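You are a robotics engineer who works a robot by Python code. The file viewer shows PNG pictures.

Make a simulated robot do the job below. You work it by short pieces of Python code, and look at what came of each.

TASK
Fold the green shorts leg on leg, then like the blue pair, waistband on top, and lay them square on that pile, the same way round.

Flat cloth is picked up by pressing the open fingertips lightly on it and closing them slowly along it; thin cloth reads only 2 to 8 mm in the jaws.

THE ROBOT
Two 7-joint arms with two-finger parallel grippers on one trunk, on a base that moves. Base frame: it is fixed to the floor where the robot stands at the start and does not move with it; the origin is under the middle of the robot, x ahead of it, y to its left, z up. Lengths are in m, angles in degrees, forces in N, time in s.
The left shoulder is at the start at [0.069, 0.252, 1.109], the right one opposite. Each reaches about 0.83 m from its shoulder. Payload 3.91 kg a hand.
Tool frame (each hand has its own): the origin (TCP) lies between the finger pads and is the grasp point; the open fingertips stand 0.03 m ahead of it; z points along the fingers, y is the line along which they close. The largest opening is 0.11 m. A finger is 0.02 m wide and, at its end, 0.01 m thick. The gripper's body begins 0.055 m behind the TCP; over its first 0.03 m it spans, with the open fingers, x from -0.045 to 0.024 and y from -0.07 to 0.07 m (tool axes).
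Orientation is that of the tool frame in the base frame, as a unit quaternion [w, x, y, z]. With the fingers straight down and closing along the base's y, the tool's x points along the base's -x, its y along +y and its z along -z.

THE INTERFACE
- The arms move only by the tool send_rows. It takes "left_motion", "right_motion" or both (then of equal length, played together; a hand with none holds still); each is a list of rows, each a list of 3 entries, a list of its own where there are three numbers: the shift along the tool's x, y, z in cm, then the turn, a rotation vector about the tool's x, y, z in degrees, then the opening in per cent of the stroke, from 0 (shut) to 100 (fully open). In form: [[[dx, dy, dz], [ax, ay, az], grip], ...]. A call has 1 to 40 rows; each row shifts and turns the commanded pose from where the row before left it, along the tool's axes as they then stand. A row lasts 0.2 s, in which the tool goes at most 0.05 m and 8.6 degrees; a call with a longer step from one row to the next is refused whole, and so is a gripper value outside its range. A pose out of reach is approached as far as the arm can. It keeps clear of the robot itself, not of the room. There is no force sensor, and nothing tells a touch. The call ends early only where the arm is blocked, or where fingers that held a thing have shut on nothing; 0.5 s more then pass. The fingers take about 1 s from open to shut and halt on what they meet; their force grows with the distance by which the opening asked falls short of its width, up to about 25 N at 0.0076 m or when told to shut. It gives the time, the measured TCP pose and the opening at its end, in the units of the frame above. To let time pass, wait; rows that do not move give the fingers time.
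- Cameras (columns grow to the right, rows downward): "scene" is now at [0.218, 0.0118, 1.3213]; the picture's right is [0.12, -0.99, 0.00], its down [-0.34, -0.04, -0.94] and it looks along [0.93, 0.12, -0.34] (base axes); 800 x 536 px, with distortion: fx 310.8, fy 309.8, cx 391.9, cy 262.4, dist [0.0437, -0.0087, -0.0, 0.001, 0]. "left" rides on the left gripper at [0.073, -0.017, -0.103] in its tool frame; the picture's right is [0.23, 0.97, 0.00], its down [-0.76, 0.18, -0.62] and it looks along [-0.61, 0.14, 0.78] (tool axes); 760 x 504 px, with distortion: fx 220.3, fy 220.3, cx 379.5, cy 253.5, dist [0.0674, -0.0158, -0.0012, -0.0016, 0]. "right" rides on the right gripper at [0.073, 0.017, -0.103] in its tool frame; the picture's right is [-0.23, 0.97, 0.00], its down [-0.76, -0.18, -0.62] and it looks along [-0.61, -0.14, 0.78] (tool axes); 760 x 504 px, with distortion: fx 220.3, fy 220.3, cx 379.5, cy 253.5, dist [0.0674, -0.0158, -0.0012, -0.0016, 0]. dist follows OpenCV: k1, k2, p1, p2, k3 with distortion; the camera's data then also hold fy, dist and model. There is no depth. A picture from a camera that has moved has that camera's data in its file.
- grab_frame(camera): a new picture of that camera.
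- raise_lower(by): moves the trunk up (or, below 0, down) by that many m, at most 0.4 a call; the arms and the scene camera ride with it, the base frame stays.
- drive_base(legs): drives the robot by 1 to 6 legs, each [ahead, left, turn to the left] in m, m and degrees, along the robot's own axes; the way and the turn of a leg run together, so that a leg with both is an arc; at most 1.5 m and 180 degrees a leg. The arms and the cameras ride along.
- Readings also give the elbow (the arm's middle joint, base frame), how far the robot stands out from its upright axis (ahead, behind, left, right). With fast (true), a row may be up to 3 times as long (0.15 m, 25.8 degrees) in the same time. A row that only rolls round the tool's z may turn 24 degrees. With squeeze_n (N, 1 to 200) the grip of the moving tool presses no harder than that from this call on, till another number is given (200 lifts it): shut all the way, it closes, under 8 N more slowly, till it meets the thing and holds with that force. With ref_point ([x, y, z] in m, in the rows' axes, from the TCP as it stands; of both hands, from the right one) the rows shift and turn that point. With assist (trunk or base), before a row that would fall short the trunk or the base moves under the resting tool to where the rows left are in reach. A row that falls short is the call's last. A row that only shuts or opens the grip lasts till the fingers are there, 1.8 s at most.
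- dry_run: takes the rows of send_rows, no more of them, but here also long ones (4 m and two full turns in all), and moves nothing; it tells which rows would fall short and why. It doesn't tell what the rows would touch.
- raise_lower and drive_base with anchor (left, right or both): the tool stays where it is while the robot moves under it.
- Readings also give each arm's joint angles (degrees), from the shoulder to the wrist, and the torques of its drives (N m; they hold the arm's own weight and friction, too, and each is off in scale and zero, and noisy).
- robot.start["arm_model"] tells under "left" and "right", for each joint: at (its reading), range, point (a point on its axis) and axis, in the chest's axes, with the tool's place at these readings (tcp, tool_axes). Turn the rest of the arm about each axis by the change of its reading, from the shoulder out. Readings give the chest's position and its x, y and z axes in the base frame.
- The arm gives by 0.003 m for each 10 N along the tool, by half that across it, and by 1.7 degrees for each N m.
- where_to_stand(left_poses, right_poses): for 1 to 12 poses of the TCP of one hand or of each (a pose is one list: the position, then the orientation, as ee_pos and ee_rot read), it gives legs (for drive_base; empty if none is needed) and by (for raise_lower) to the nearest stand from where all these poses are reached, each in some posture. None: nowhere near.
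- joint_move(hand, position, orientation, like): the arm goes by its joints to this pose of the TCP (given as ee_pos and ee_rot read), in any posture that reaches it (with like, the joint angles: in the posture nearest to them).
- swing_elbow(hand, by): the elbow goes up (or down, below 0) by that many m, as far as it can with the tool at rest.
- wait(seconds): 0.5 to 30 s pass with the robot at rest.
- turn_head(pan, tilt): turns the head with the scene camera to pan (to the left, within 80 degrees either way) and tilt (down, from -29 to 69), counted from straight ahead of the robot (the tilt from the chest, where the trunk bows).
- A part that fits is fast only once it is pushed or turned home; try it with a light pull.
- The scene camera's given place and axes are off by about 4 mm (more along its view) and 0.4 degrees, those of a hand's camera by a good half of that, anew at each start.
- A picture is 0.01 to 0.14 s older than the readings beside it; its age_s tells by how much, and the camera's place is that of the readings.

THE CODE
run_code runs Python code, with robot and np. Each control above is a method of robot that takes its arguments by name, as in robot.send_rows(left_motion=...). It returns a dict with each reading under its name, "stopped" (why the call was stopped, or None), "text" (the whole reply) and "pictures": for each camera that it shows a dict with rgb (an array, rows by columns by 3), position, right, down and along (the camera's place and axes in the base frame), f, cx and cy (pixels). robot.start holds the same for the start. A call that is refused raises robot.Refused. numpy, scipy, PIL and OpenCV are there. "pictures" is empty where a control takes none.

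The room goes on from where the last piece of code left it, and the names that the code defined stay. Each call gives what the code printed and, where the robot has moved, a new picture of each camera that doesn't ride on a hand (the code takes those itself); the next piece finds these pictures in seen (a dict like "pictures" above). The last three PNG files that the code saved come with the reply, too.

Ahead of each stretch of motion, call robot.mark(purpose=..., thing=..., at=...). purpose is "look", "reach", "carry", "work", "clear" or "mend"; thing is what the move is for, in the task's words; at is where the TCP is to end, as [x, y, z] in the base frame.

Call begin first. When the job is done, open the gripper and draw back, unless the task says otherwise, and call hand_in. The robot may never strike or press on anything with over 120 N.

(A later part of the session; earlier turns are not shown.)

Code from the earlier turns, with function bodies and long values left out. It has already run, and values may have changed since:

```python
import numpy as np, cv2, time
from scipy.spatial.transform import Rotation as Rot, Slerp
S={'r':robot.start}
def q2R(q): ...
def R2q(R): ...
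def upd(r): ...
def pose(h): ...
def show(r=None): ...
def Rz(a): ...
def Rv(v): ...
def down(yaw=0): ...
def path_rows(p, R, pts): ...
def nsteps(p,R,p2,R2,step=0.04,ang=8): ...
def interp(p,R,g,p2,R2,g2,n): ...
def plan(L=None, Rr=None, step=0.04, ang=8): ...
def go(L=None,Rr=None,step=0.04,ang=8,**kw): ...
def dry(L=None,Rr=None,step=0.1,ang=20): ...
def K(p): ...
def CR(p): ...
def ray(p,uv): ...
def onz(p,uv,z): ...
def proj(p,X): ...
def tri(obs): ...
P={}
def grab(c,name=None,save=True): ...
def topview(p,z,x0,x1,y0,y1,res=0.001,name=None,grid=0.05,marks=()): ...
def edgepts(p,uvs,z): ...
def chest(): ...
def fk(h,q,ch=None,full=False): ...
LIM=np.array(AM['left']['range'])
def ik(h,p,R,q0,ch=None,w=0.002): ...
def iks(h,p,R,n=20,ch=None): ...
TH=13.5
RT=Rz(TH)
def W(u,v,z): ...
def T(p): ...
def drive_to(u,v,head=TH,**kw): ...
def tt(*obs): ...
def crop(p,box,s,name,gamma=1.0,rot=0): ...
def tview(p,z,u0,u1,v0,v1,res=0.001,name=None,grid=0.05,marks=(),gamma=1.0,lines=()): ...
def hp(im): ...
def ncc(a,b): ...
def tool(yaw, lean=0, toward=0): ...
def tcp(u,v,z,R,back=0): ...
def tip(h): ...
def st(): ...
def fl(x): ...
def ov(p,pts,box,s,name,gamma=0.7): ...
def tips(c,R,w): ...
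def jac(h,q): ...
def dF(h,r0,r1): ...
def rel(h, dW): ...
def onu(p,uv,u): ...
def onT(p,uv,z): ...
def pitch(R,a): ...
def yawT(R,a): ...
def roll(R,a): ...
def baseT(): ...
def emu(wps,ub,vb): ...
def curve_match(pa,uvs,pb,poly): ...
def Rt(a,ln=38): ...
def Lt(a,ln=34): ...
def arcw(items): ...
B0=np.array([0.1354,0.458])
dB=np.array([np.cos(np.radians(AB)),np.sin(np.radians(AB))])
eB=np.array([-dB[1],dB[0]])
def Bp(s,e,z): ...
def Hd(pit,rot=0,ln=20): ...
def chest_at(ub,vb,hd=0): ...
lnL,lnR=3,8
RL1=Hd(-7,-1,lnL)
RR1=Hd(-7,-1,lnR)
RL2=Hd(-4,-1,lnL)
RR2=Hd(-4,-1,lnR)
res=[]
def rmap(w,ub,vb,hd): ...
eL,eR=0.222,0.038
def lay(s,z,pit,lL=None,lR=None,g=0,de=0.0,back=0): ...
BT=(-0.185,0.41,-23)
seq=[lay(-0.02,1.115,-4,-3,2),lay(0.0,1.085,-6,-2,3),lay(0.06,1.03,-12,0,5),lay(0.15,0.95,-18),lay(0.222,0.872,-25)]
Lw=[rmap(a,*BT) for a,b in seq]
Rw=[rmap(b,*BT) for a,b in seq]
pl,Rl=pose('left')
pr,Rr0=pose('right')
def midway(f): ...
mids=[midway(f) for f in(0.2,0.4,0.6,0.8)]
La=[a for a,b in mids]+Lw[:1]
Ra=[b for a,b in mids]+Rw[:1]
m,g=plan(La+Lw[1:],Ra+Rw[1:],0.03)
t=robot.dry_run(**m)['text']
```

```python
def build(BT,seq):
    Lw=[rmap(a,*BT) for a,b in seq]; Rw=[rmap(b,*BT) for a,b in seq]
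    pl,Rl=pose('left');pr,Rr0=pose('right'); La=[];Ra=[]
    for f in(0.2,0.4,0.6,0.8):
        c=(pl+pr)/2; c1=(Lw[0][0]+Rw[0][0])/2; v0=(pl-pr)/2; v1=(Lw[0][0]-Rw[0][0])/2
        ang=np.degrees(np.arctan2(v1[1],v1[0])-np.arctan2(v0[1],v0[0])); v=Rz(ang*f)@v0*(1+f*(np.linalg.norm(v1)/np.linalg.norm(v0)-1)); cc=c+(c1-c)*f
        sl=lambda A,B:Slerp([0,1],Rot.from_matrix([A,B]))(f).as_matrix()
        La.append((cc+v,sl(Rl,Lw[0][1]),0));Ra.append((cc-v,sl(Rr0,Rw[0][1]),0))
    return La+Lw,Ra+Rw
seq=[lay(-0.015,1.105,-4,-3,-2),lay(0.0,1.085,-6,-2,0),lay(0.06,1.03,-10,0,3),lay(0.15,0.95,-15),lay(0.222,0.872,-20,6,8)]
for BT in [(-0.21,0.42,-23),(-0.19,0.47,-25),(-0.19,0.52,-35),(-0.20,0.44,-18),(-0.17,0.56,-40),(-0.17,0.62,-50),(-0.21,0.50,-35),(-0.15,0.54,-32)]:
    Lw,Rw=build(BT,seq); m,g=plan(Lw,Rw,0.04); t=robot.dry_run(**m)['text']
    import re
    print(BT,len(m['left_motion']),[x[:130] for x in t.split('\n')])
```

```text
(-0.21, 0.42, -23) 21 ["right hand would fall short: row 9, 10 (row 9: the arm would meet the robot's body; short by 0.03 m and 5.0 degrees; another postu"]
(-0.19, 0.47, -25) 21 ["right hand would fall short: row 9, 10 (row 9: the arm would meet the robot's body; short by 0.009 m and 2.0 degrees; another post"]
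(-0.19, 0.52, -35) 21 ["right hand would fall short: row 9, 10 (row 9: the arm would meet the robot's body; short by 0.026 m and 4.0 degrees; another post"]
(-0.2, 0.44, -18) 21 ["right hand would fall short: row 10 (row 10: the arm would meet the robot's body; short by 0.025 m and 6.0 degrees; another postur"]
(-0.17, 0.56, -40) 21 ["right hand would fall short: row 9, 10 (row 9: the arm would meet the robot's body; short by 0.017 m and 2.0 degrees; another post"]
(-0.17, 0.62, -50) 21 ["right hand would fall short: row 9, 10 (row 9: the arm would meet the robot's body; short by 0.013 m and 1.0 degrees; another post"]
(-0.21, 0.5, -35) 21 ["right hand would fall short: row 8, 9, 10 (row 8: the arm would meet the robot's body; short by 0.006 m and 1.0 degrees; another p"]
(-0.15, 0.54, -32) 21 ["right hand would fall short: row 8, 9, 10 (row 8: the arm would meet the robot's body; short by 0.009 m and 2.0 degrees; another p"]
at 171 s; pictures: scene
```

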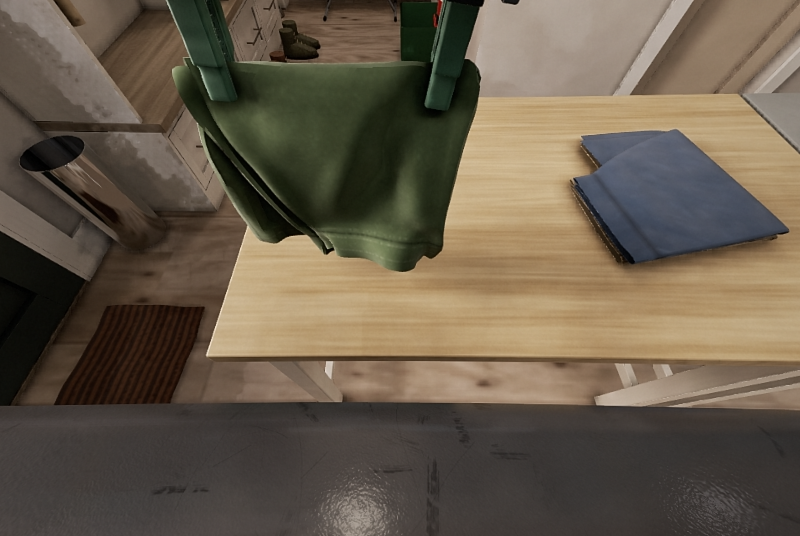

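```python
seq=[lay(-0.015,1.105,-6,-3,-6),lay(0.0,1.085,-6,-2,-4),lay(0.06,1.03,-10,0,0),lay(0.15,0.95,-14,4,5),lay(0.222,0.872,-18,8,8)]
for BT in [(-0.24,0.44,-23),(-0.22,0.47,-25),(-0.23,0.50,-32),(-0.22,0.45,-20),(-0.21,0.56,-38),(-0.20,0.52,-30),(-0.25,0.46,-30),(-0.19,0.63,-48)]:
    Lw,Rw=build(BT,seq); m,g=plan(Lw,Rw,0.04); t=robot.dry_run(**m)['text']
    print(BT,len(m['left_motion']),[x[:130] for x in t.split('\n')])
```

```text
(-0.24, 0.44, -23) 21 ["right hand would fall short: row 8, 9, 10 (row 8: the arm would meet the robot's body; short by 0.009 m and 2.0 degrees; another p"]
(-0.22, 0.47, -25) 21 ["right hand would fall short: row 9, 10 (row 9: the arm would meet the robot's body; short by 0.013 m and 3.0 degrees; another post"]
(-0.23, 0.5, -32) 21 ["right hand would fall short: row 8, 9, 10 (row 8: the arm would meet the robot's body; short by 0.011 m and 2.0 degrees; another p"]
(-0.22, 0.45, -20) 21 ["right hand would fall short: row 10 (row 10: the arm would meet the robot's body; short by 0.023 m and 5.0 degrees; another postur"]
(-0.21, 0.56, -38) 21 ["right hand would fall short: row 9, 10 (row 9: the arm would meet the robot's body; short by 0.019 m and 3.0 degrees; another post"]
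(-0.2, 0.52, -30) 21 ["right hand would fall short: row 10 (row 10: the arm would meet the robot's body; short by 0.017 m and 3.0 degrees; another postur"]
(-0.25, 0.46, -30) 21 ["right hand would fall short: row 7, 8, 9, 10 (row 7: the arm would meet the robot's body; short by 0.008 m and 1.0 degrees; anothe"]
(-0.19, 0.63, -48) 21 ["right hand would fall short: row 9, 10 (row 9: the arm would meet the robot's body; short by 0.023 m and 3.0 degrees; another post"]
at 171 s; pictures: scene
```

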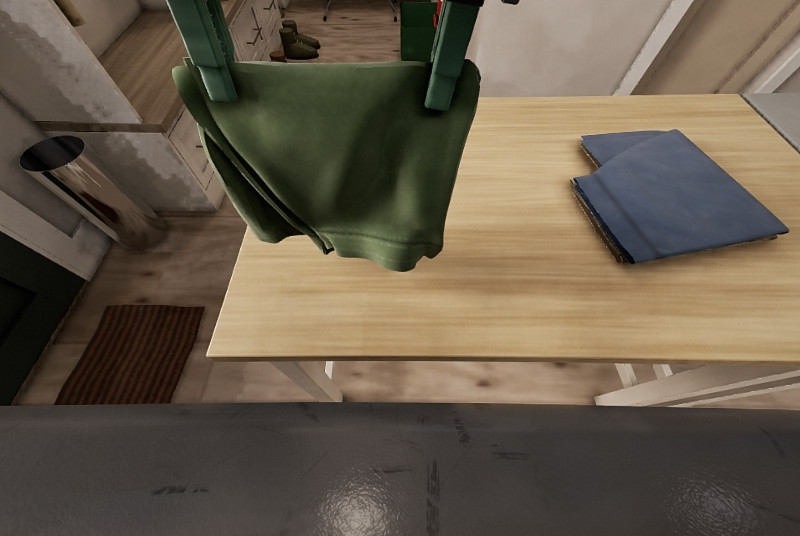

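```python
for BT in [(-0.20,0.49,-20),(-0.19,0.55,-28),(-0.20,0.46,-15),(-0.18,0.60,-35),(-0.19,0.52,-23),(-0.17,0.57,-30),(-0.17,0.66,-45),(-0.18,0.49,-18)]:
    Lw,Rw=build(BT,seq); m,g=plan(Lw,Rw,0.04); t=robot.dry_run(**m)['text']
    print(BT,len(m['left_motion']),[x[:150] for x in t.split('\n')])
```

```text
(-0.2, 0.49, -20) 21 ["left hand would fall short: row 21 (row 21: the arm would meet the robot's body; short by 0.024 m and 1.0 degrees; no clear posture reaches the last p"]
(-0.19, 0.55, -28) 21 ['left hand would fall short: row 21 (row 21: the arm is stretched; short by 0.024 m and 1.0 degrees; no clear posture reaches the last pose from here; ']
(-0.2, 0.46, -15) 21 ["left hand would fall short: row 21 (row 21: the arm would meet the robot's body; short by 0.035 m and 2.0 degrees; no clear posture reaches the last p"]
(-0.18, 0.6, -35) 21 ['left hand would fall short: row 21 (row 21: the arm is stretched; short by 0.024 m and 1.0 degrees; no clear posture reaches the last pose from here; ']
(-0.19, 0.52, -23) 21 ["left hand would fall short: row 21 (row 21: the arm would meet the robot's body; short by 0.029 m and 1.0 degrees; no clear posture reaches the last p"]
(-0.17, 0.57, -30) 21 ["left hand would fall short: row 21 (row 21: the arm would meet the robot's body; short by 0.018 m and 1.0 degrees; no clear posture reaches the last p"]
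(-0.17, 0.66, -45) 16 ['left hand would fall short: row 16 (row 16: the arm is stretched; short by 0.024 m and 1.0 degrees; no clear posture reaches the last pose from here; ']
(-0.18, 0.49, -18) 21 ["left hand would fall short: row 21 (row 21: the arm would meet the robot's body; short by 0.029 m and 1.0 degrees; no clear posture reaches the last p"]
at 171 s; pictures: scene
```

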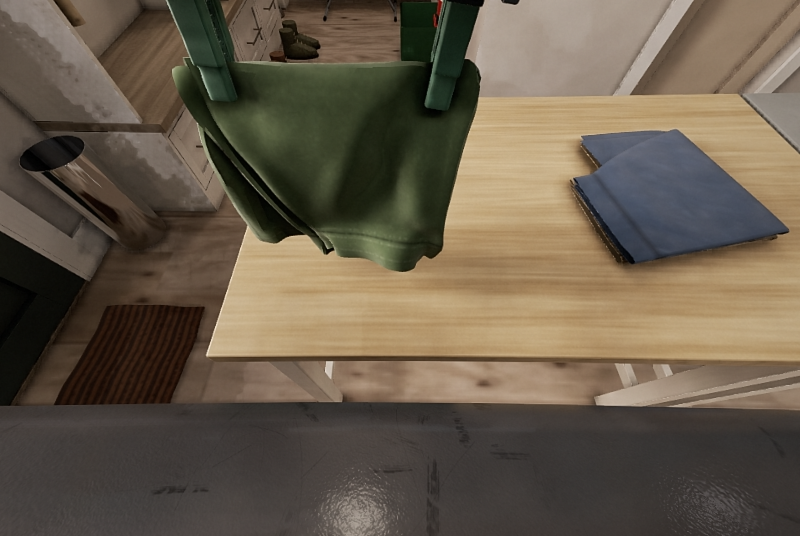

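```python
BT=(-0.20,0.52,-22)
seq=[lay(-0.03,1.11,-6,-2,0)]
Lw,Rw=build(BT,seq); m,g=plan(Lw,Rw,0.03,6); t=robot.dry_run(**m)['text']; print(t)
if 'every row' in t:
    robot.mark(purpose='carry',thing='folded green shorts',at=fl(W(*Bp(0.225,0.037,0.895))))
    go(Lw,Rw,0.03,6); drive_to(BT[0],BT[1],head=TH+BT[2]); st(); print(baseT())
    grab('left','l43');grab('right','r43')
```

```text
every row is in reach
t: 177.6
left_ee_pos: [0.7641, 0.1155, 1.14]
left_ee_rot: [-0.046, 0.971, 0.232, -0.027]
left_gripper_width: 0.0078
left_joint angles: [147.2, 36.7, -93.2, 88.2, 114.4, -110.0, -89.9]
left_joint torques: [22.36, -0.11, 8.2, -3.28, 0.02, -0.07, 0.02]
left_elbow: [0.6168, 0.3521, 1.2429]
right_ee_pos: [0.6, 0.0328, 1.1451]
right_ee_rot: [-0.051, 0.971, 0.233, -0.012]
right_gripper_width: 0.0078
right_joint angles: [145.7, -2.8, -78.3, 86.6, -60.4, 95.6, 59.2]
right_joint torques: [16.21, 4.26, 8.99, -1.83, 0.26, -0.18, 0.0]
right_elbow: [0.559, -0.2798, 1.264]
trunk travel left (down, up): [-0.374, 0.14]
robot x, y, heading: [0.2348, -0.0206, -9.3]
stands out: [0.58, 0.3, 0.5, 0.31]
chest position: [0.2855, -0.0294, 1.1194]
chest axes: [[0.8633, -0.1355, -0.4861], [0.1556, 0.9878, 0.001], [0.48, -0.0765, 0.8739]]
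head pan, tilt: [-0.1, 58.0]
t 177.6 stopped None
left tip [0.3427 0.5325 1.1102] w 0.0078 q [147.2, 36.7, -93.2, 88.2, 114.4, -110.0, -89.9] tau [22.36, -0.11, 8.2, -3.28, 0.02, -0.07, 0.02] elbow [0.2563 0.7942 1.2429]
right tip [0.1647 0.4907 1.1153] w 0.0078 q [145.7, -2.8, -78.3, 86.6, -60.4, 95.6, 59.2] tau [16.21, 4.26, 8.99, -1.83, 0.26, -0.18, 0.0] elbow [0.0526 0.1933 1.264 ]
(array([-0.2022,  0.521 ,  0.    ]), -9.3)
at 178 s; pictures: scene, l43.png, r43.png
```

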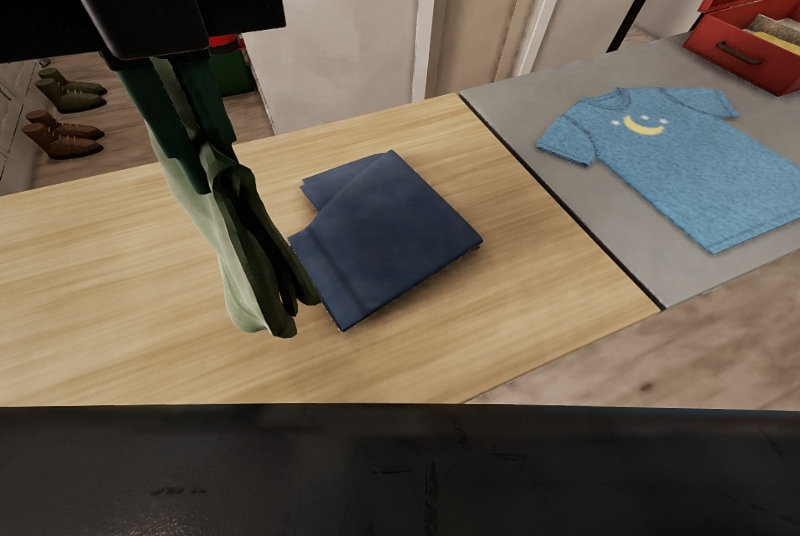

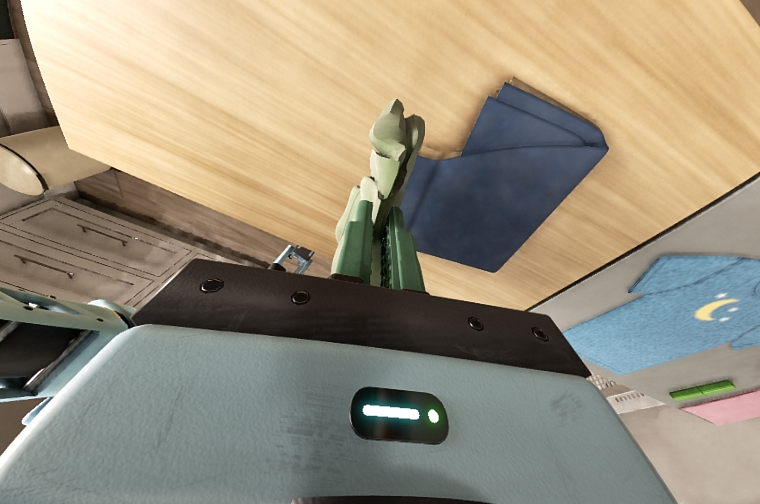

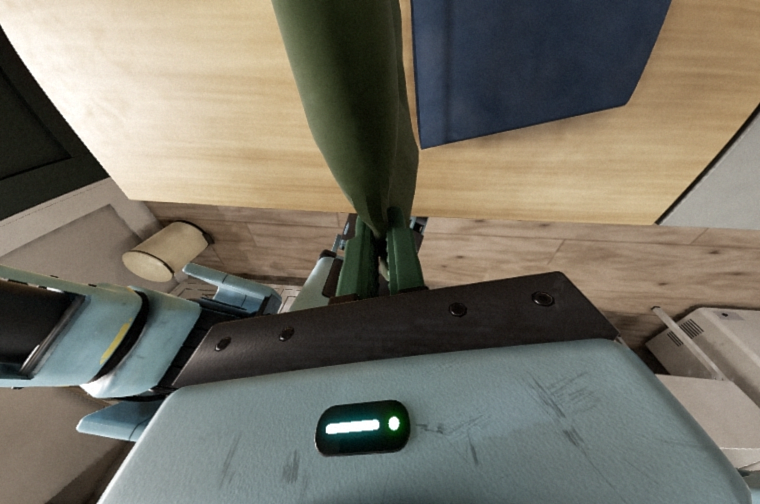

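```python
P['s43']=grab('scene',None,False); grab('left','l43',False); grab('right','r43',False)
def SB(p): d=np.array(p[:2])-B0; return np.array([d@dB,d@eB,p[2]]).round(4)
for nm,obs in [('near-left',[('s43',(343,332)),('r43',(421,149))]),('near-right',[('s43',(483,241)),('r43',(626,105)),('l43',(495,272))]),('far-right',[('s43',(392,150)),('l43',(608,149))]),('hem',[('s43',(302,180)),('l43',(505,83))])]:
    X,e=tt(*obs); print(nm,X,SB(X),e,[SB(onT(P[n],uv,0.852)) for n,uv in obs])
crop(P['s43'],(150,120,400,360),4,'a.png',0.5)
def one(p,uv,e):
    o,d=ray(p,uv); o=T(o); d=RT.T@d; t=(e-(o[:2]-B0)@eB)/(d[:2]@eB); return SB(o+d*t)
for uv in [(292,337),(318,303),(296,314),(250,333)]: print(uv,[one(P['s43'],uv,e) for e in(0.02,0.04,0.06)])
```

```text
near-left [0.1383 0.4521 0.8486] [0.0064 0.0016 0.8486] [0.0028 0.0028] [array([0.0033, 0.0005, 0.852 ]), array([0.0091, 0.0022, 0.852 ])]
near-right [0.1976 0.1936 0.8482] [0.2716 0.0025 0.8482] [0.0014 0.0057 0.0053] [array([0.2689, 0.0024, 0.852 ]), array([0.2751, 0.0001, 0.852 ]), array([0.2623, 0.0093, 0.852 ])]
far-right [0.4629 0.2489 0.8504] [0.276  0.2735 0.8504] [0.0025 0.0025] [array([0.278 , 0.2736, 0.852 ]), array([0.2715, 0.2736, 0.852 ])]
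hem [0.4577 0.4355 0.8436] [0.0928 0.3095 0.8436] [0.0005 0.0005] [array([0.0909, 0.3003, 0.852 ]), array([0.0896, 0.3092, 0.852 ])]
(292, 337) [array([-0.0542,  0.02  ,  0.8831]), array([-0.0574,  0.04  ,  0.84  ]), array([-0.0606,  0.06  ,  0.7968])]
(318, 303) [array([-0.008 ,  0.02  ,  0.9266]), array([-0.006 ,  0.04  ,  0.8884]), array([-0.004 ,  0.06  ,  0.8501])]
(296, 314) [array([-0.0352,  0.02  ,  0.9309]), array([-0.0363,  0.04  ,  0.8932]), array([-0.0374,  0.06  ,  0.8554])]
(250, 333) [array([-0.0833,  0.02  ,  0.9466]), array([-0.0898,  0.04  ,  0.9106]), array([-0.0962,  0.06  ,  0.8747])]
at 180 s; pictures: a.png
```

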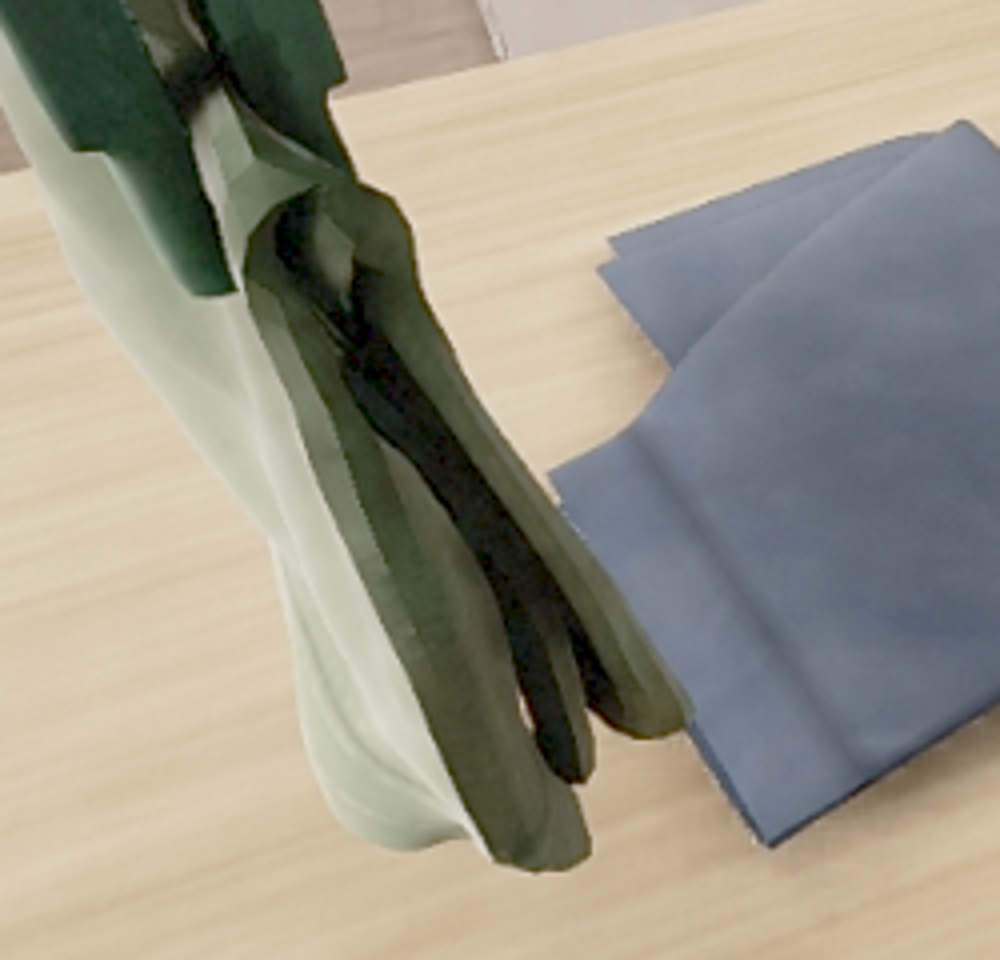

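```python
seq=[lay(0.0,1.065,-8,-1,1,de=0.002),lay(0.035,1.043,-10,0,2,de=0.002),lay(0.095,1.018,-14,1,4,de=0.002),lay(0.135,0.988,-17,2,5,de=0.002)]
Lw=[a for a,b in seq];Rw=[b for a,b in seq]
m,g=plan(Lw,Rw,0.02); t=robot.dry_run(**m)['text']; print(t)
if 'every row' in t:
    go(Lw,Rw,0.02); st(); grab('scene','s44',False); grab('left','l44');grab('right','r44')
    crop(P['s44'],(230,100,530,380),3.5,'a.png',0.55)
```

```text
every row is in reach
t 183.3 stopped None
left tip [0.3827 0.3787 0.9874] w 0.0075 q [134.3, 1.8, -105.1, 49.4, 106.5, -105.8, -99.0] tau [28.42, 2.59, 5.44, -3.12, -0.24, -0.12, 0.13] elbow [0.2493 0.5882 1.1912]
right tip [0.2036 0.3351 0.9946] w 0.0078 q [126.4, 26.1, -82.9, 103.1, -72.0, 83.3, 42.6] tau [18.74, 1.64, 9.72, 0.23, 0.36, -0.33, -0.07] elbow [0.0043 0.0349 1.154 ]
at 183 s; pictures: scene, l44.png, r44.png, a.png
```

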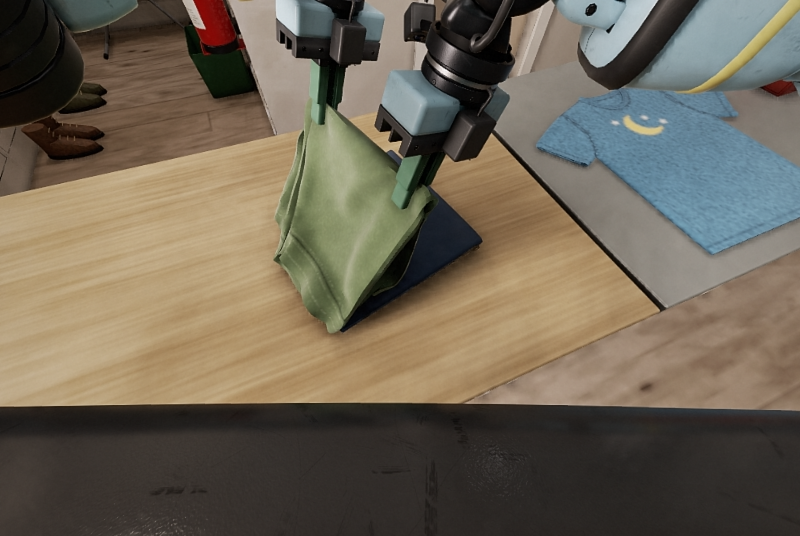

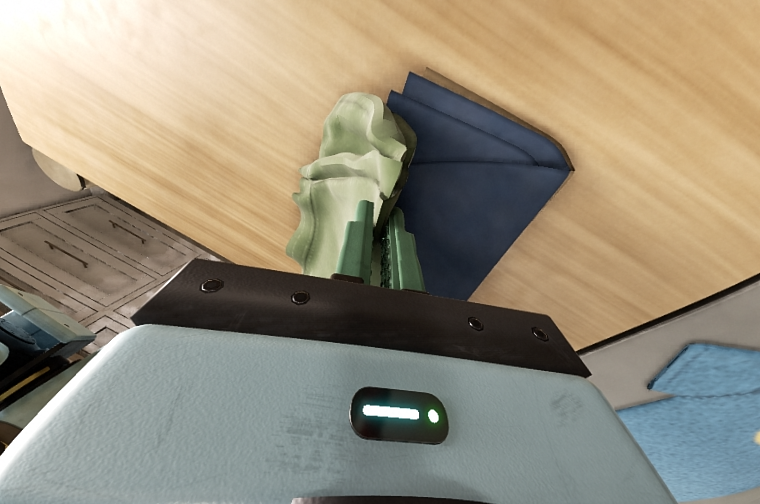

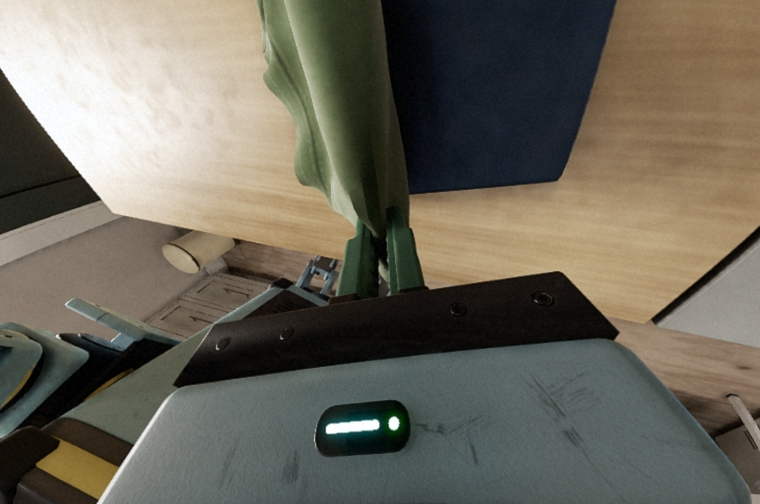

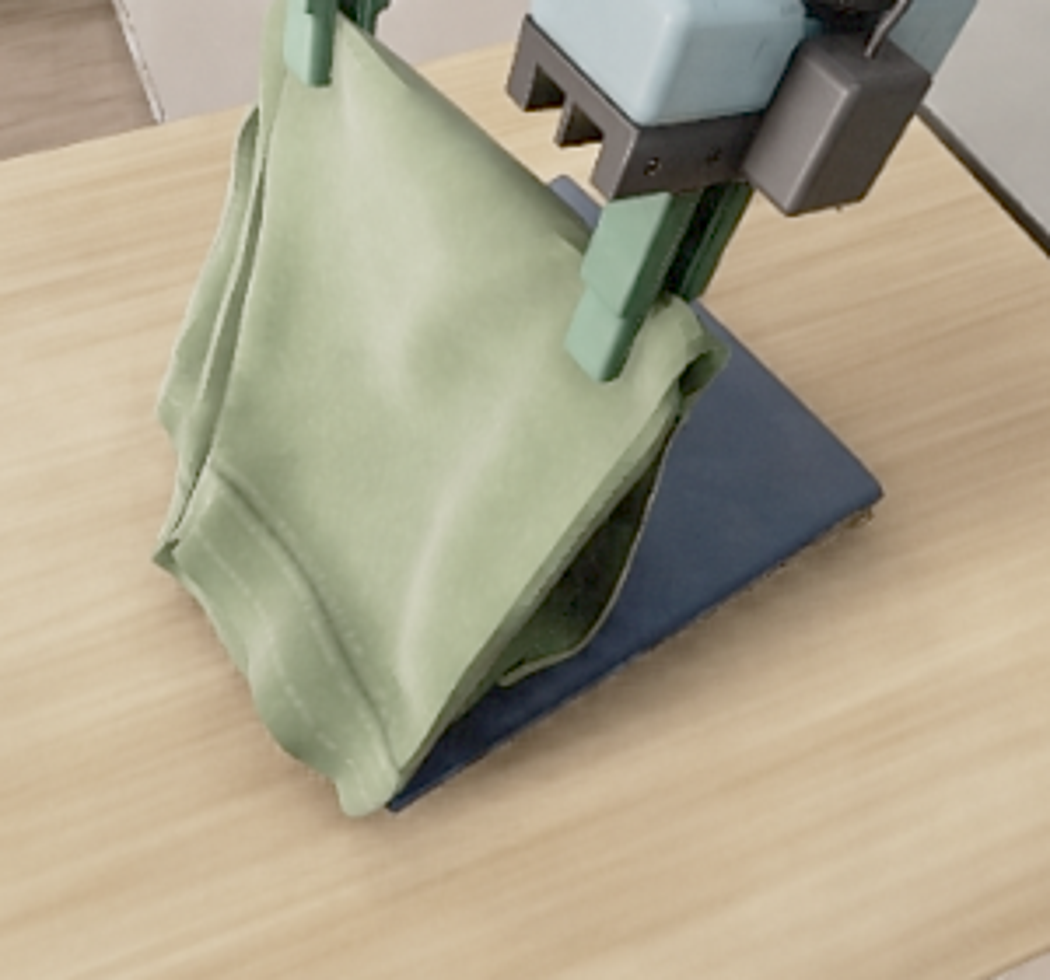

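```python
for nm,uv,z in [('low hem',(374.3,294.9),0.855),('J bend',(396,285),0.862),('waist near',(332,333),0.85),('waist far',(275,260),0.85),('blue nl',(342.5,331.5),0.85),('blue nr',(482.5,241),0.85)]: print(nm,SB(onT(P['s44'],uv,z)))
print(SB(tip('left')),SB(tip('right')))
print('waist far',SB(tt(('s44',(275,260)),('l44',(302,168)))[0]),'hem outer',SB(tt(('s44',(275.5,218)),('l44',(343,95)))[0]))
crop(P['l44'],(270,50,480,290),4,'a.png',0.9)
```

```text
low hem [0.069  0.0216 0.855 ]
J bend [0.1023 0.0137 0.862 ]
waist near [-0.0095  0.0087  0.85  ]
waist far [-0.0241  0.1653  0.85  ]
blue nl [0.0033 0.0022 0.85  ]
blue nr [0.2699 0.0036 0.85  ]
[0.1317 0.2238 0.9874] [0.1349 0.0395 0.9946]
waist far [-0.0219  0.1759  0.8341] hem outer [0.0181 0.2722 0.819 ]
at 183 s; pictures: a.png
```

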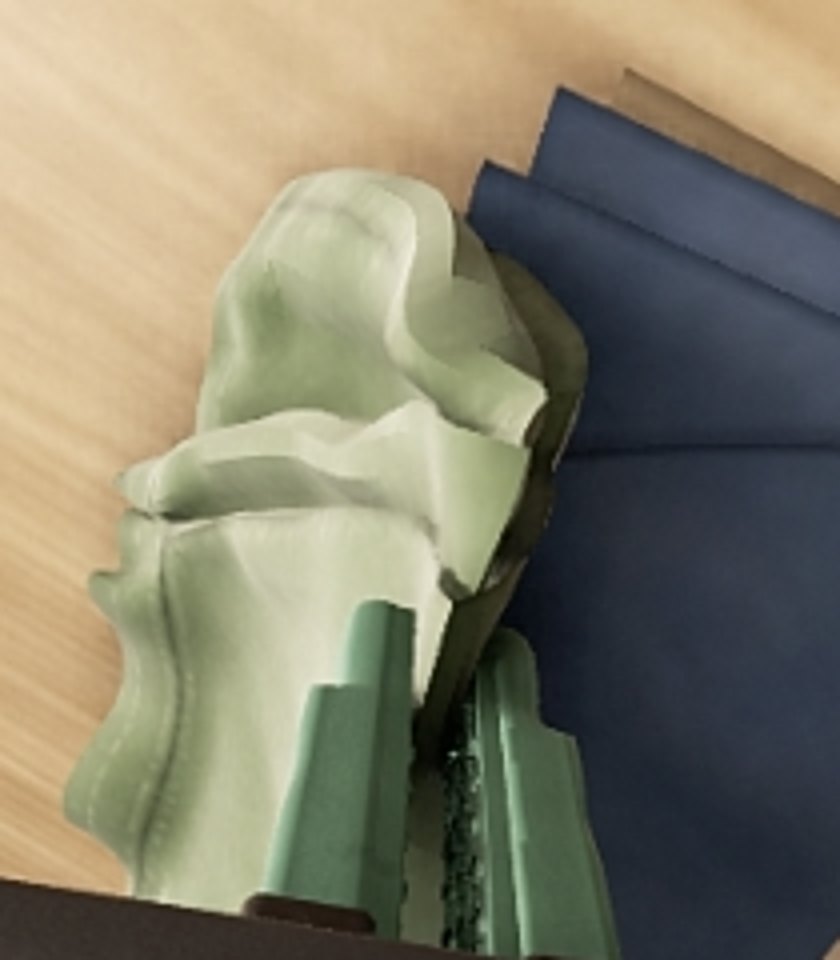

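```python
drive_to(-0.19,0.38,head=TH-23,anchor='both'); st(); print(SB(tip('left')),SB(tip('right')))
for pf in(-38,-32,-25):
    seq=[lay(0.185,0.95,-22,3,6,de=0.003),lay(0.22,0.908,(pf-22)/2,3,8,de=0.003),lay(0.237,0.878,pf,3,8,de=0.003)]
    Lw=[a for a,b in seq];Rw=[b for a,b in seq]
    ex=lay(0.237,0.878,pf,3,8,de=0.003,back=0.06)
    m,g=plan(Lw+[ex[0]],Rw+[ex[1]],0.02); t=robot.dry_run(**m)['text']; print(pf,t)
    if 'every row' in t:
        go(Lw,Rw,0.02); st(); grab('scene','s45',False); grab('left','l45');grab('right','r45'); break
```

```text
t: 186.9
left_ee_pos: [0.839, -0.0304, 1.0168]
left_ee_rot: [-0.147, 0.961, 0.234, -0.018]
left_gripper_width: 0.0075
left_joint angles: [140.2, 29.8, -106.6, 86.4, 106.6, -102.6, -90.3]
left_joint torques: [24.71, 0.18, 7.76, -3.37, -0.06, -0.17, 0.05]
left_elbow: [0.691, 0.1769, 1.2121]
right_ee_pos: [0.6737, -0.1147, 1.0224]
right_ee_rot: [-0.152, 0.961, 0.23, 0.007]
right_gripper_width: 0.0078
right_joint angles: [129.1, 6.4, -84.3, 99.7, -74.1, 78.0, 57.8]
right_joint torques: [17.81, 2.31, 9.77, -0.22, 0.32, -0.27, -0.04]
right_elbow: [0.629, -0.4731, 1.1709]
trunk travel left (down, up): [-0.374, 0.14]
robot x, y, heading: [0.275, -0.1526, -9.4]
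stands out: [0.62, 0.3, 0.47, 0.32]
chest position: [0.3291, -0.1613, 1.1198]
chest axes: [[0.863, -0.141, -0.4852], [0.161, 0.987, -0.0004], [0.4789, -0.0778, 0.8744]]
head pan, tilt: [0.0, 58.0]
t 186.9 stopped None
left tip [0.382  0.3791 0.9881] w 0.0075 q [140.2, 29.8, -106.6, 86.4, 106.6, -102.6, -90.3] tau [24.71, 0.18, 7.76, -3.37, -0.06, -0.17, 0.05] elbow [0.2875 0.6065 1.2121]
right tip [0.2031 0.336  0.9938] w 0.0078 q [129.1, 6.4, -84.3, 99.7, -74.1, 78.0, 57.8] tau [17.81, 2.31, 9.77, -0.22, 0.32, -0.27, -0.04] elbow [ 0.0755 -0.011   1.1709]
[0.1311 0.2232 0.9881] [0.1338 0.0392 0.9938]
-38 left hand would fall short: row 10, 11, 12 (row 10: joint 6 at its end (1 is at the shoulder); short by 0.01 m and 0.0 degrees; no clear posture reaches the last pose from here; it does with the base 0.071 m ahead and -0.071 to the left; it does with the tool turned by [-27.0, -13.0, -1.0] degrees about the base axes; with assist the robot looks for a place from which the rows are in reach)
-32 left hand would fall short: row 12 (row 12: joint 6 at its end (1 is at the shoulder); short by 0.01 m and 0.0 degrees; no clear posture reaches the last pose from here; it does with the base 0.071 m ahead and -0.071 to the left; it does with the tool turned by [-27.0, -13.0, -1.0] degrees about the base axes; with assist the robot looks for a place from which the rows are in reach)
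-25 every row is in reach
t 190.0 stopped None
left tip [0.4066 0.2789 0.8775] w 0.0075 q [125.1, 4.3, -111.4, 52.6, 101.2, -101.3, -99.0] tau [29.08, 1.6, 5.67, -2.84, -0.41, -0.22, 0.12] elbow [0.2762 0.456  1.135 ]
right tip [0.228  0.2347 0.8839] w 0.0078 q [113.6, 24.0, -88.3, 102.6, -81.2, 68.3, 40.8] tau [19.25, 0.89, 9.64, 1.74, 0.37, -0.28, 0.0] elbow [ 0.0237 -0.0982  1.081 ]
at 190 s; pictures: scene, l45.png, r45.png
```

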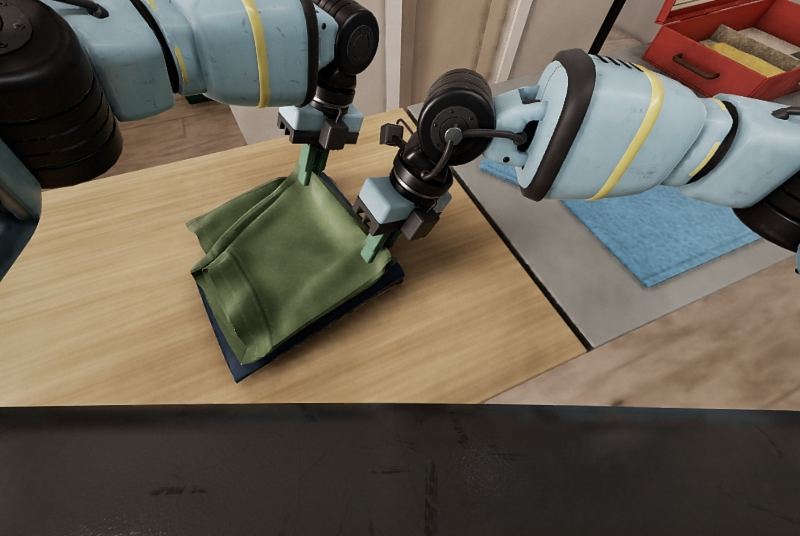

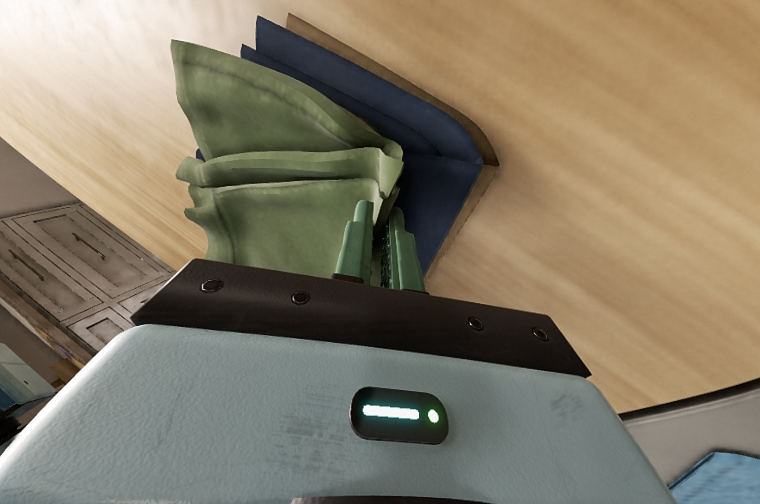

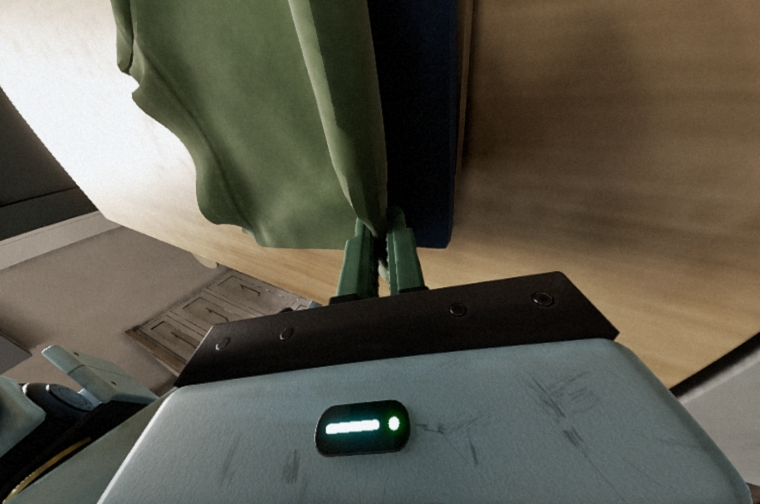

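```python
print('waist near',SB(onT(P['s45'],(243,363),0.865)),'blue nl',SB(onT(P['s45'],(237,382),0.85)),'blue nr',SB(onT(P['s45'],(404,277),0.85)))
a,b=lay(0.238,0.87,-25,3,8,de=0.002)
go([a],[b],0.02)
robot.mark(purpose='clear',thing='folded green shorts',at=fl(W(0.2,0.05,1.05)))
a,b=lay(0.238,0.87,-25,3,8,de=0.002,g=20); go([a],[b])
a,b=lay(0.24,0.873,-25,3,8,de=0.002,g=40); go([a],[b])
a,b=lay(0.24,0.873,-25,3,8,de=0.002,g=45,back=0.065)
RLf=tool(-130,25,-60); RRf=tool(-165,25,50)
Lw=[a,(tcp(0.40,0.40,1.03,Hd(0,-66,3)),Hd(0,-66,3),70),(tcp(0.34,0.64,1.04,RLf),RLf,100)]
Rw=[b,(tcp(0.21,0.12,1.0,Hd(-25,-76,10)),Hd(-25,-76,10),70),(tcp(0.16,-0.03,1.04,RRf),RRf,100)]
m,g=plan(Lw,Rw,0.04); t=robot.dry_run(**m)['text']; print(t)
if 'every row' in t:
    go(Lw,Rw,0.04); st(); grab('scene','s46',False); grab('left','l46');grab('right','r46')
    crop(P['s46'],(160,130,440,400),3.8,'a.png',0.6)
```

```text
waist near [0.0224 0.0137 0.865 ] blue nl [0.0043 0.0027 0.85  ] blue nr [0.266  0.0021 0.85  ]
every row is in reach
t 196.6 stopped None
left tip [0.3372 0.64   1.0395] w 0.1095 q [150.5, 98.5, -93.0, 120.5, 106.2, -92.0, -80.9] tau [6.62, -6.26, 7.78, -0.79, 0.07, 0.29, 0.04] elbow [0.0847 0.9011 1.0981]
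right tip [ 0.1604 -0.0301  1.0398] w 0.1098 q [125.5, 62.8, -74.8, 110.5, -70.2, 85.0, 13.1] tau [15.19, -0.36, 8.95, 0.0, 0.23, -0.52, -0.06] elbow [-0.1719 -0.2066  1.1371]
at 197 s; pictures: scene, l46.png, r46.png, a.png
```

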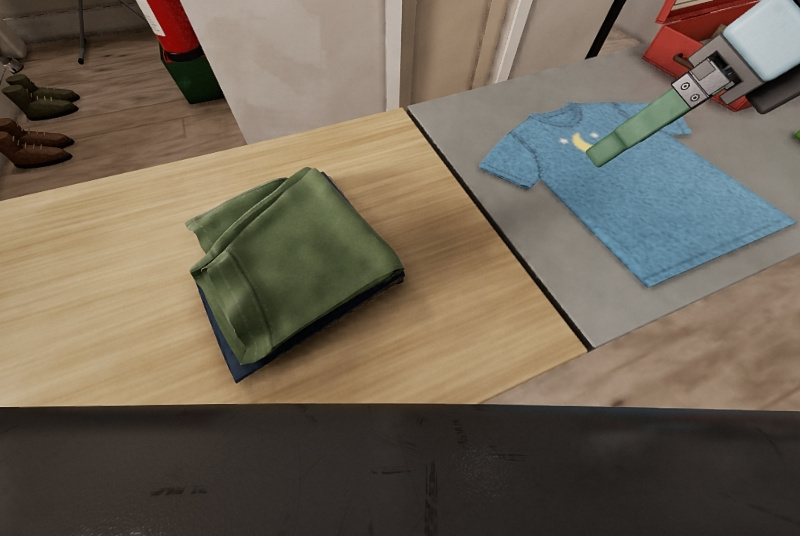

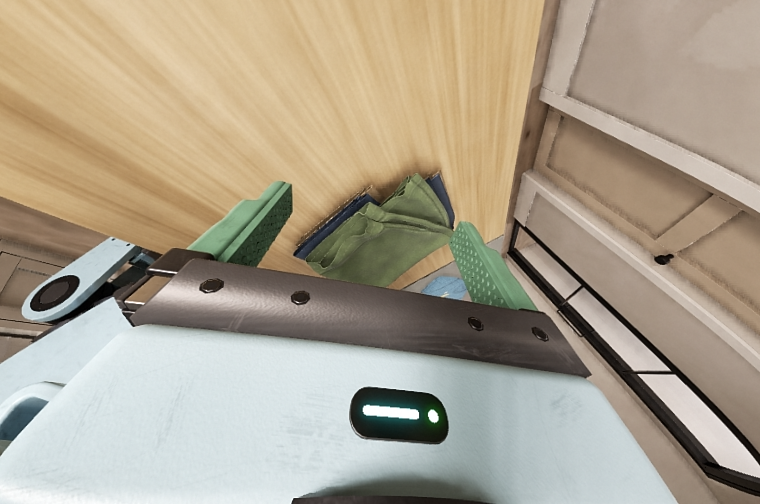

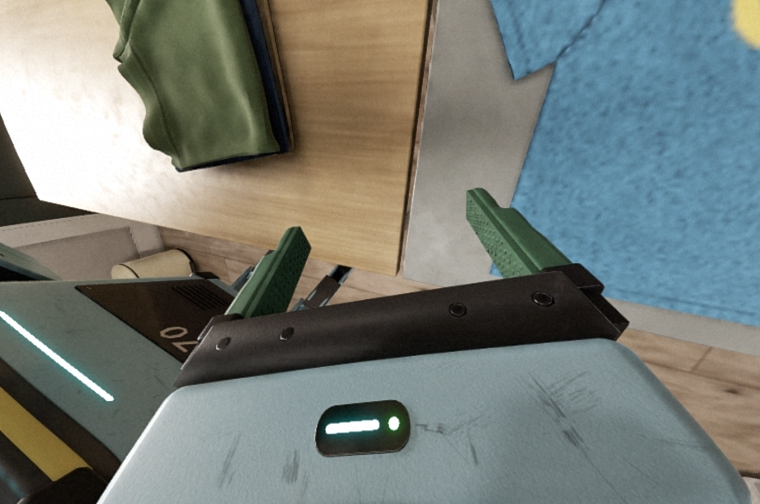

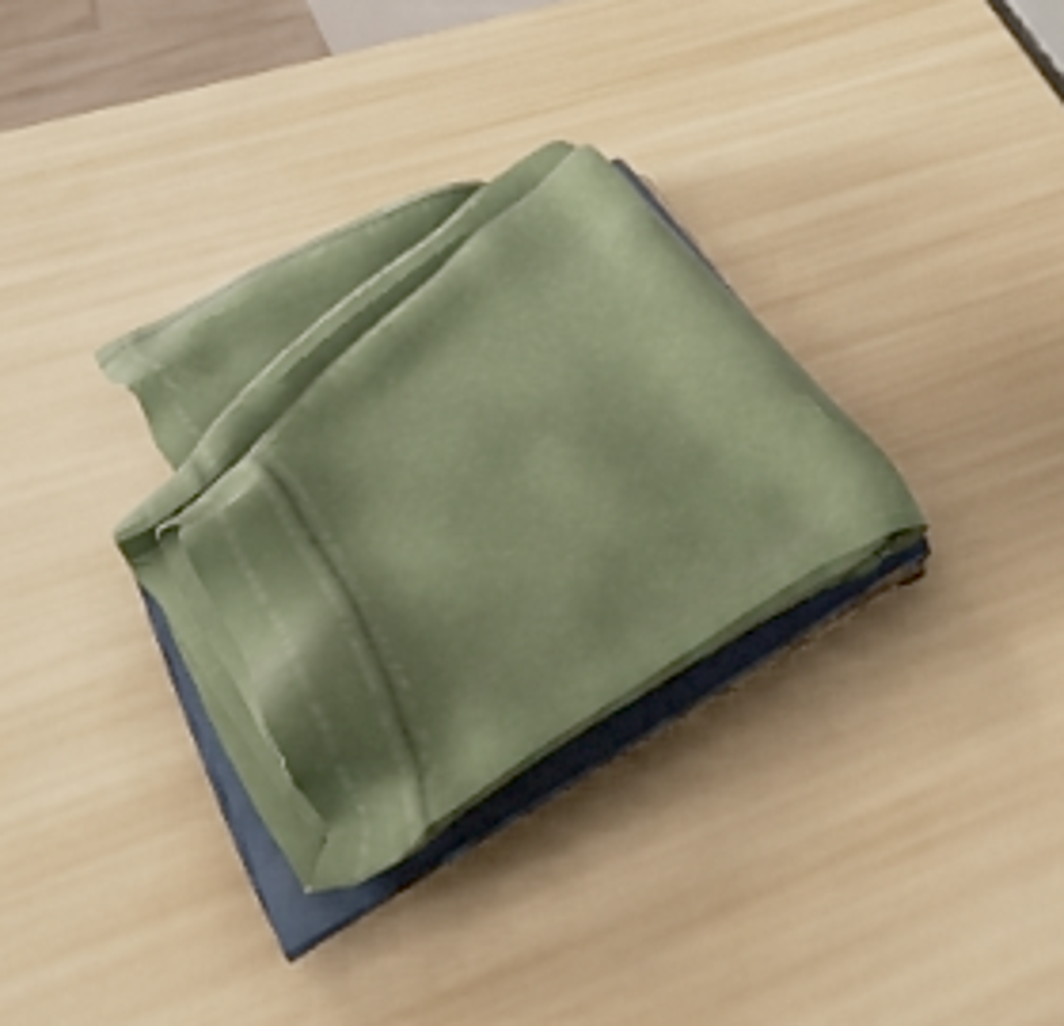

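```python
crop(P['l46'],(285,160,470,295),6,'a.png',0.7); crop(P['r46'],(90,0,310,185),5,'b.png',0.6)
for nm,obs in [('blue nl',[('s46',(237,382)),('l46',(294,255))]),('green waist near',[('s46',(241,364)),('l46',(305,260))]),('green waist far',[('s46',(190.5,272)),('l46',(369,202))]),('green hem outer',[('s46',(185.5,224)),('l46',(417,173))]),('green fold near',[('s46',(403,268)),('r46',(279,150))]),('blue nr',[('s46',(404,276)),('r46',(289,151))]),('green fold far',[('s46',(308,168)),('l46',(452,231))])]:
    X,e=tt(*obs); print(nm,SB(X),e)
blue=[Bp(0.005,0.002,0),Bp(0.27,0.002,0),Bp(0.274,0.272,0),Bp(0.093,0.309,0),Bp(0.08,0.21,0),Bp(0.005,0.193,0)]
tview(P['s46'],0.868,0.08,0.54,0.12,0.58,0.0005,'top.png',gamma=0.7,lines=[blue]);
```

```text
blue nl [0.0015 0.0072 0.8385] [0.0005 0.0005]
green waist near [0.0168 0.0182 0.8538] [0.0013 0.0013]
green waist far [0.0088 0.1913 0.8582] [0.0005 0.0005]
green hem outer [0.0302 0.2816 0.862 ] [0.0015 0.0015]
green fold near [0.2691 0.0061 0.8638] [0.0029 0.0029]
blue nr [0.2701 0.0051 0.8415] [0.0017 0.0017]
green fold far [0.2481 0.2722 0.8691] [0.0069 0.0069]
at 197 s; pictures: a.png, b.png, top.png
```

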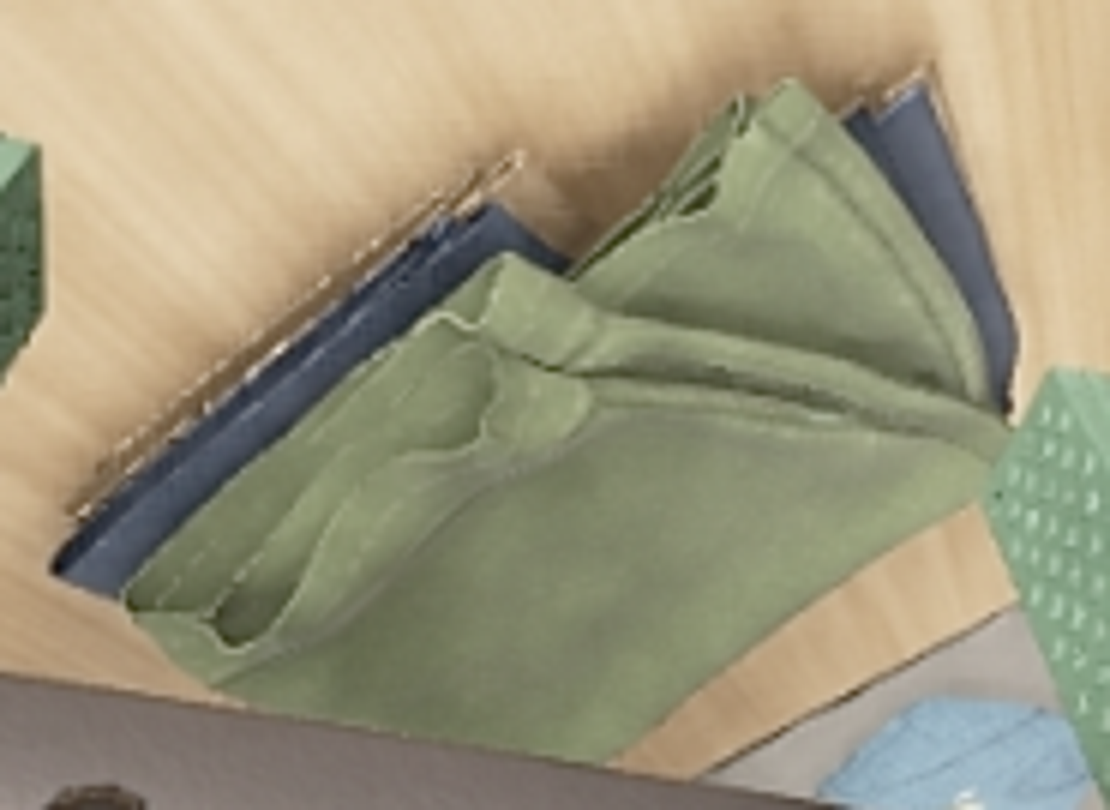

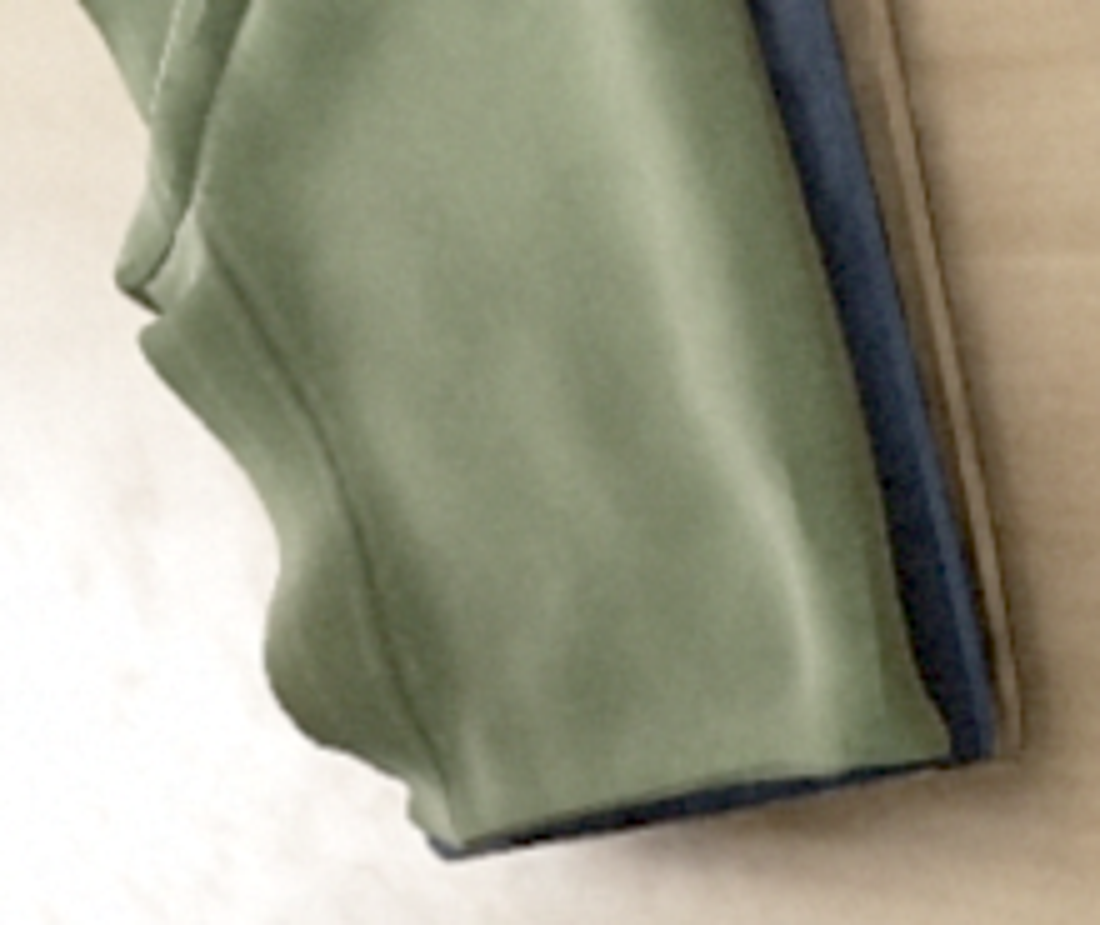

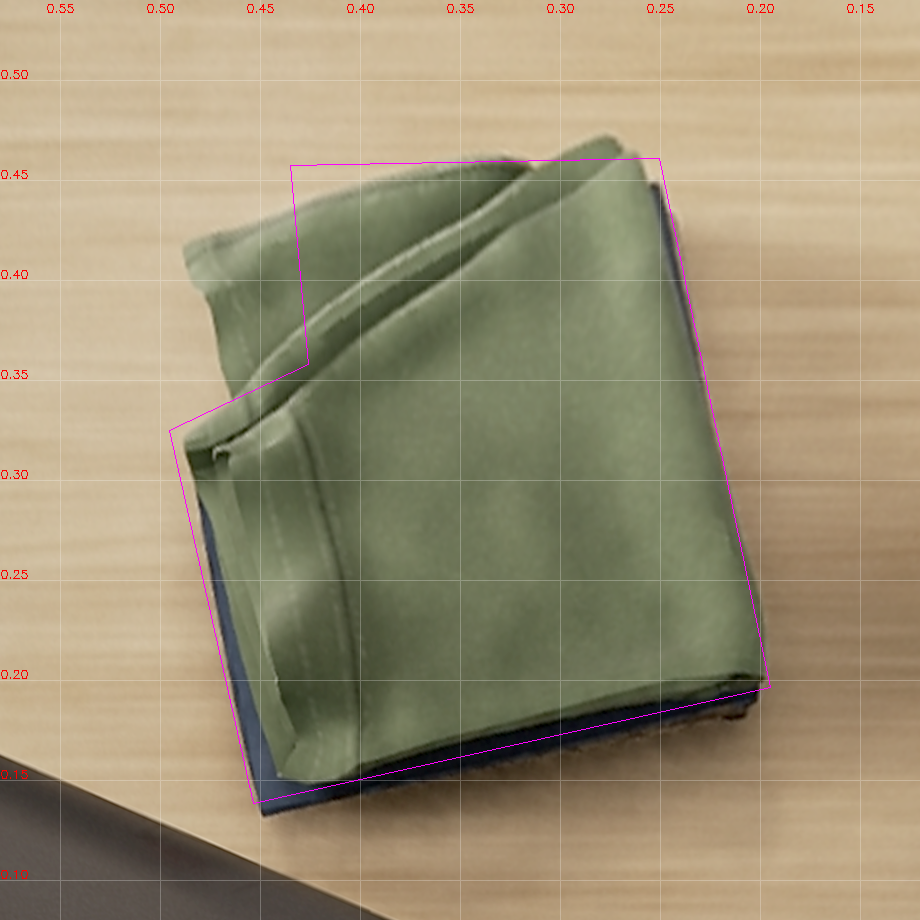

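Request:
hand_in()

```text
Handed in.
```

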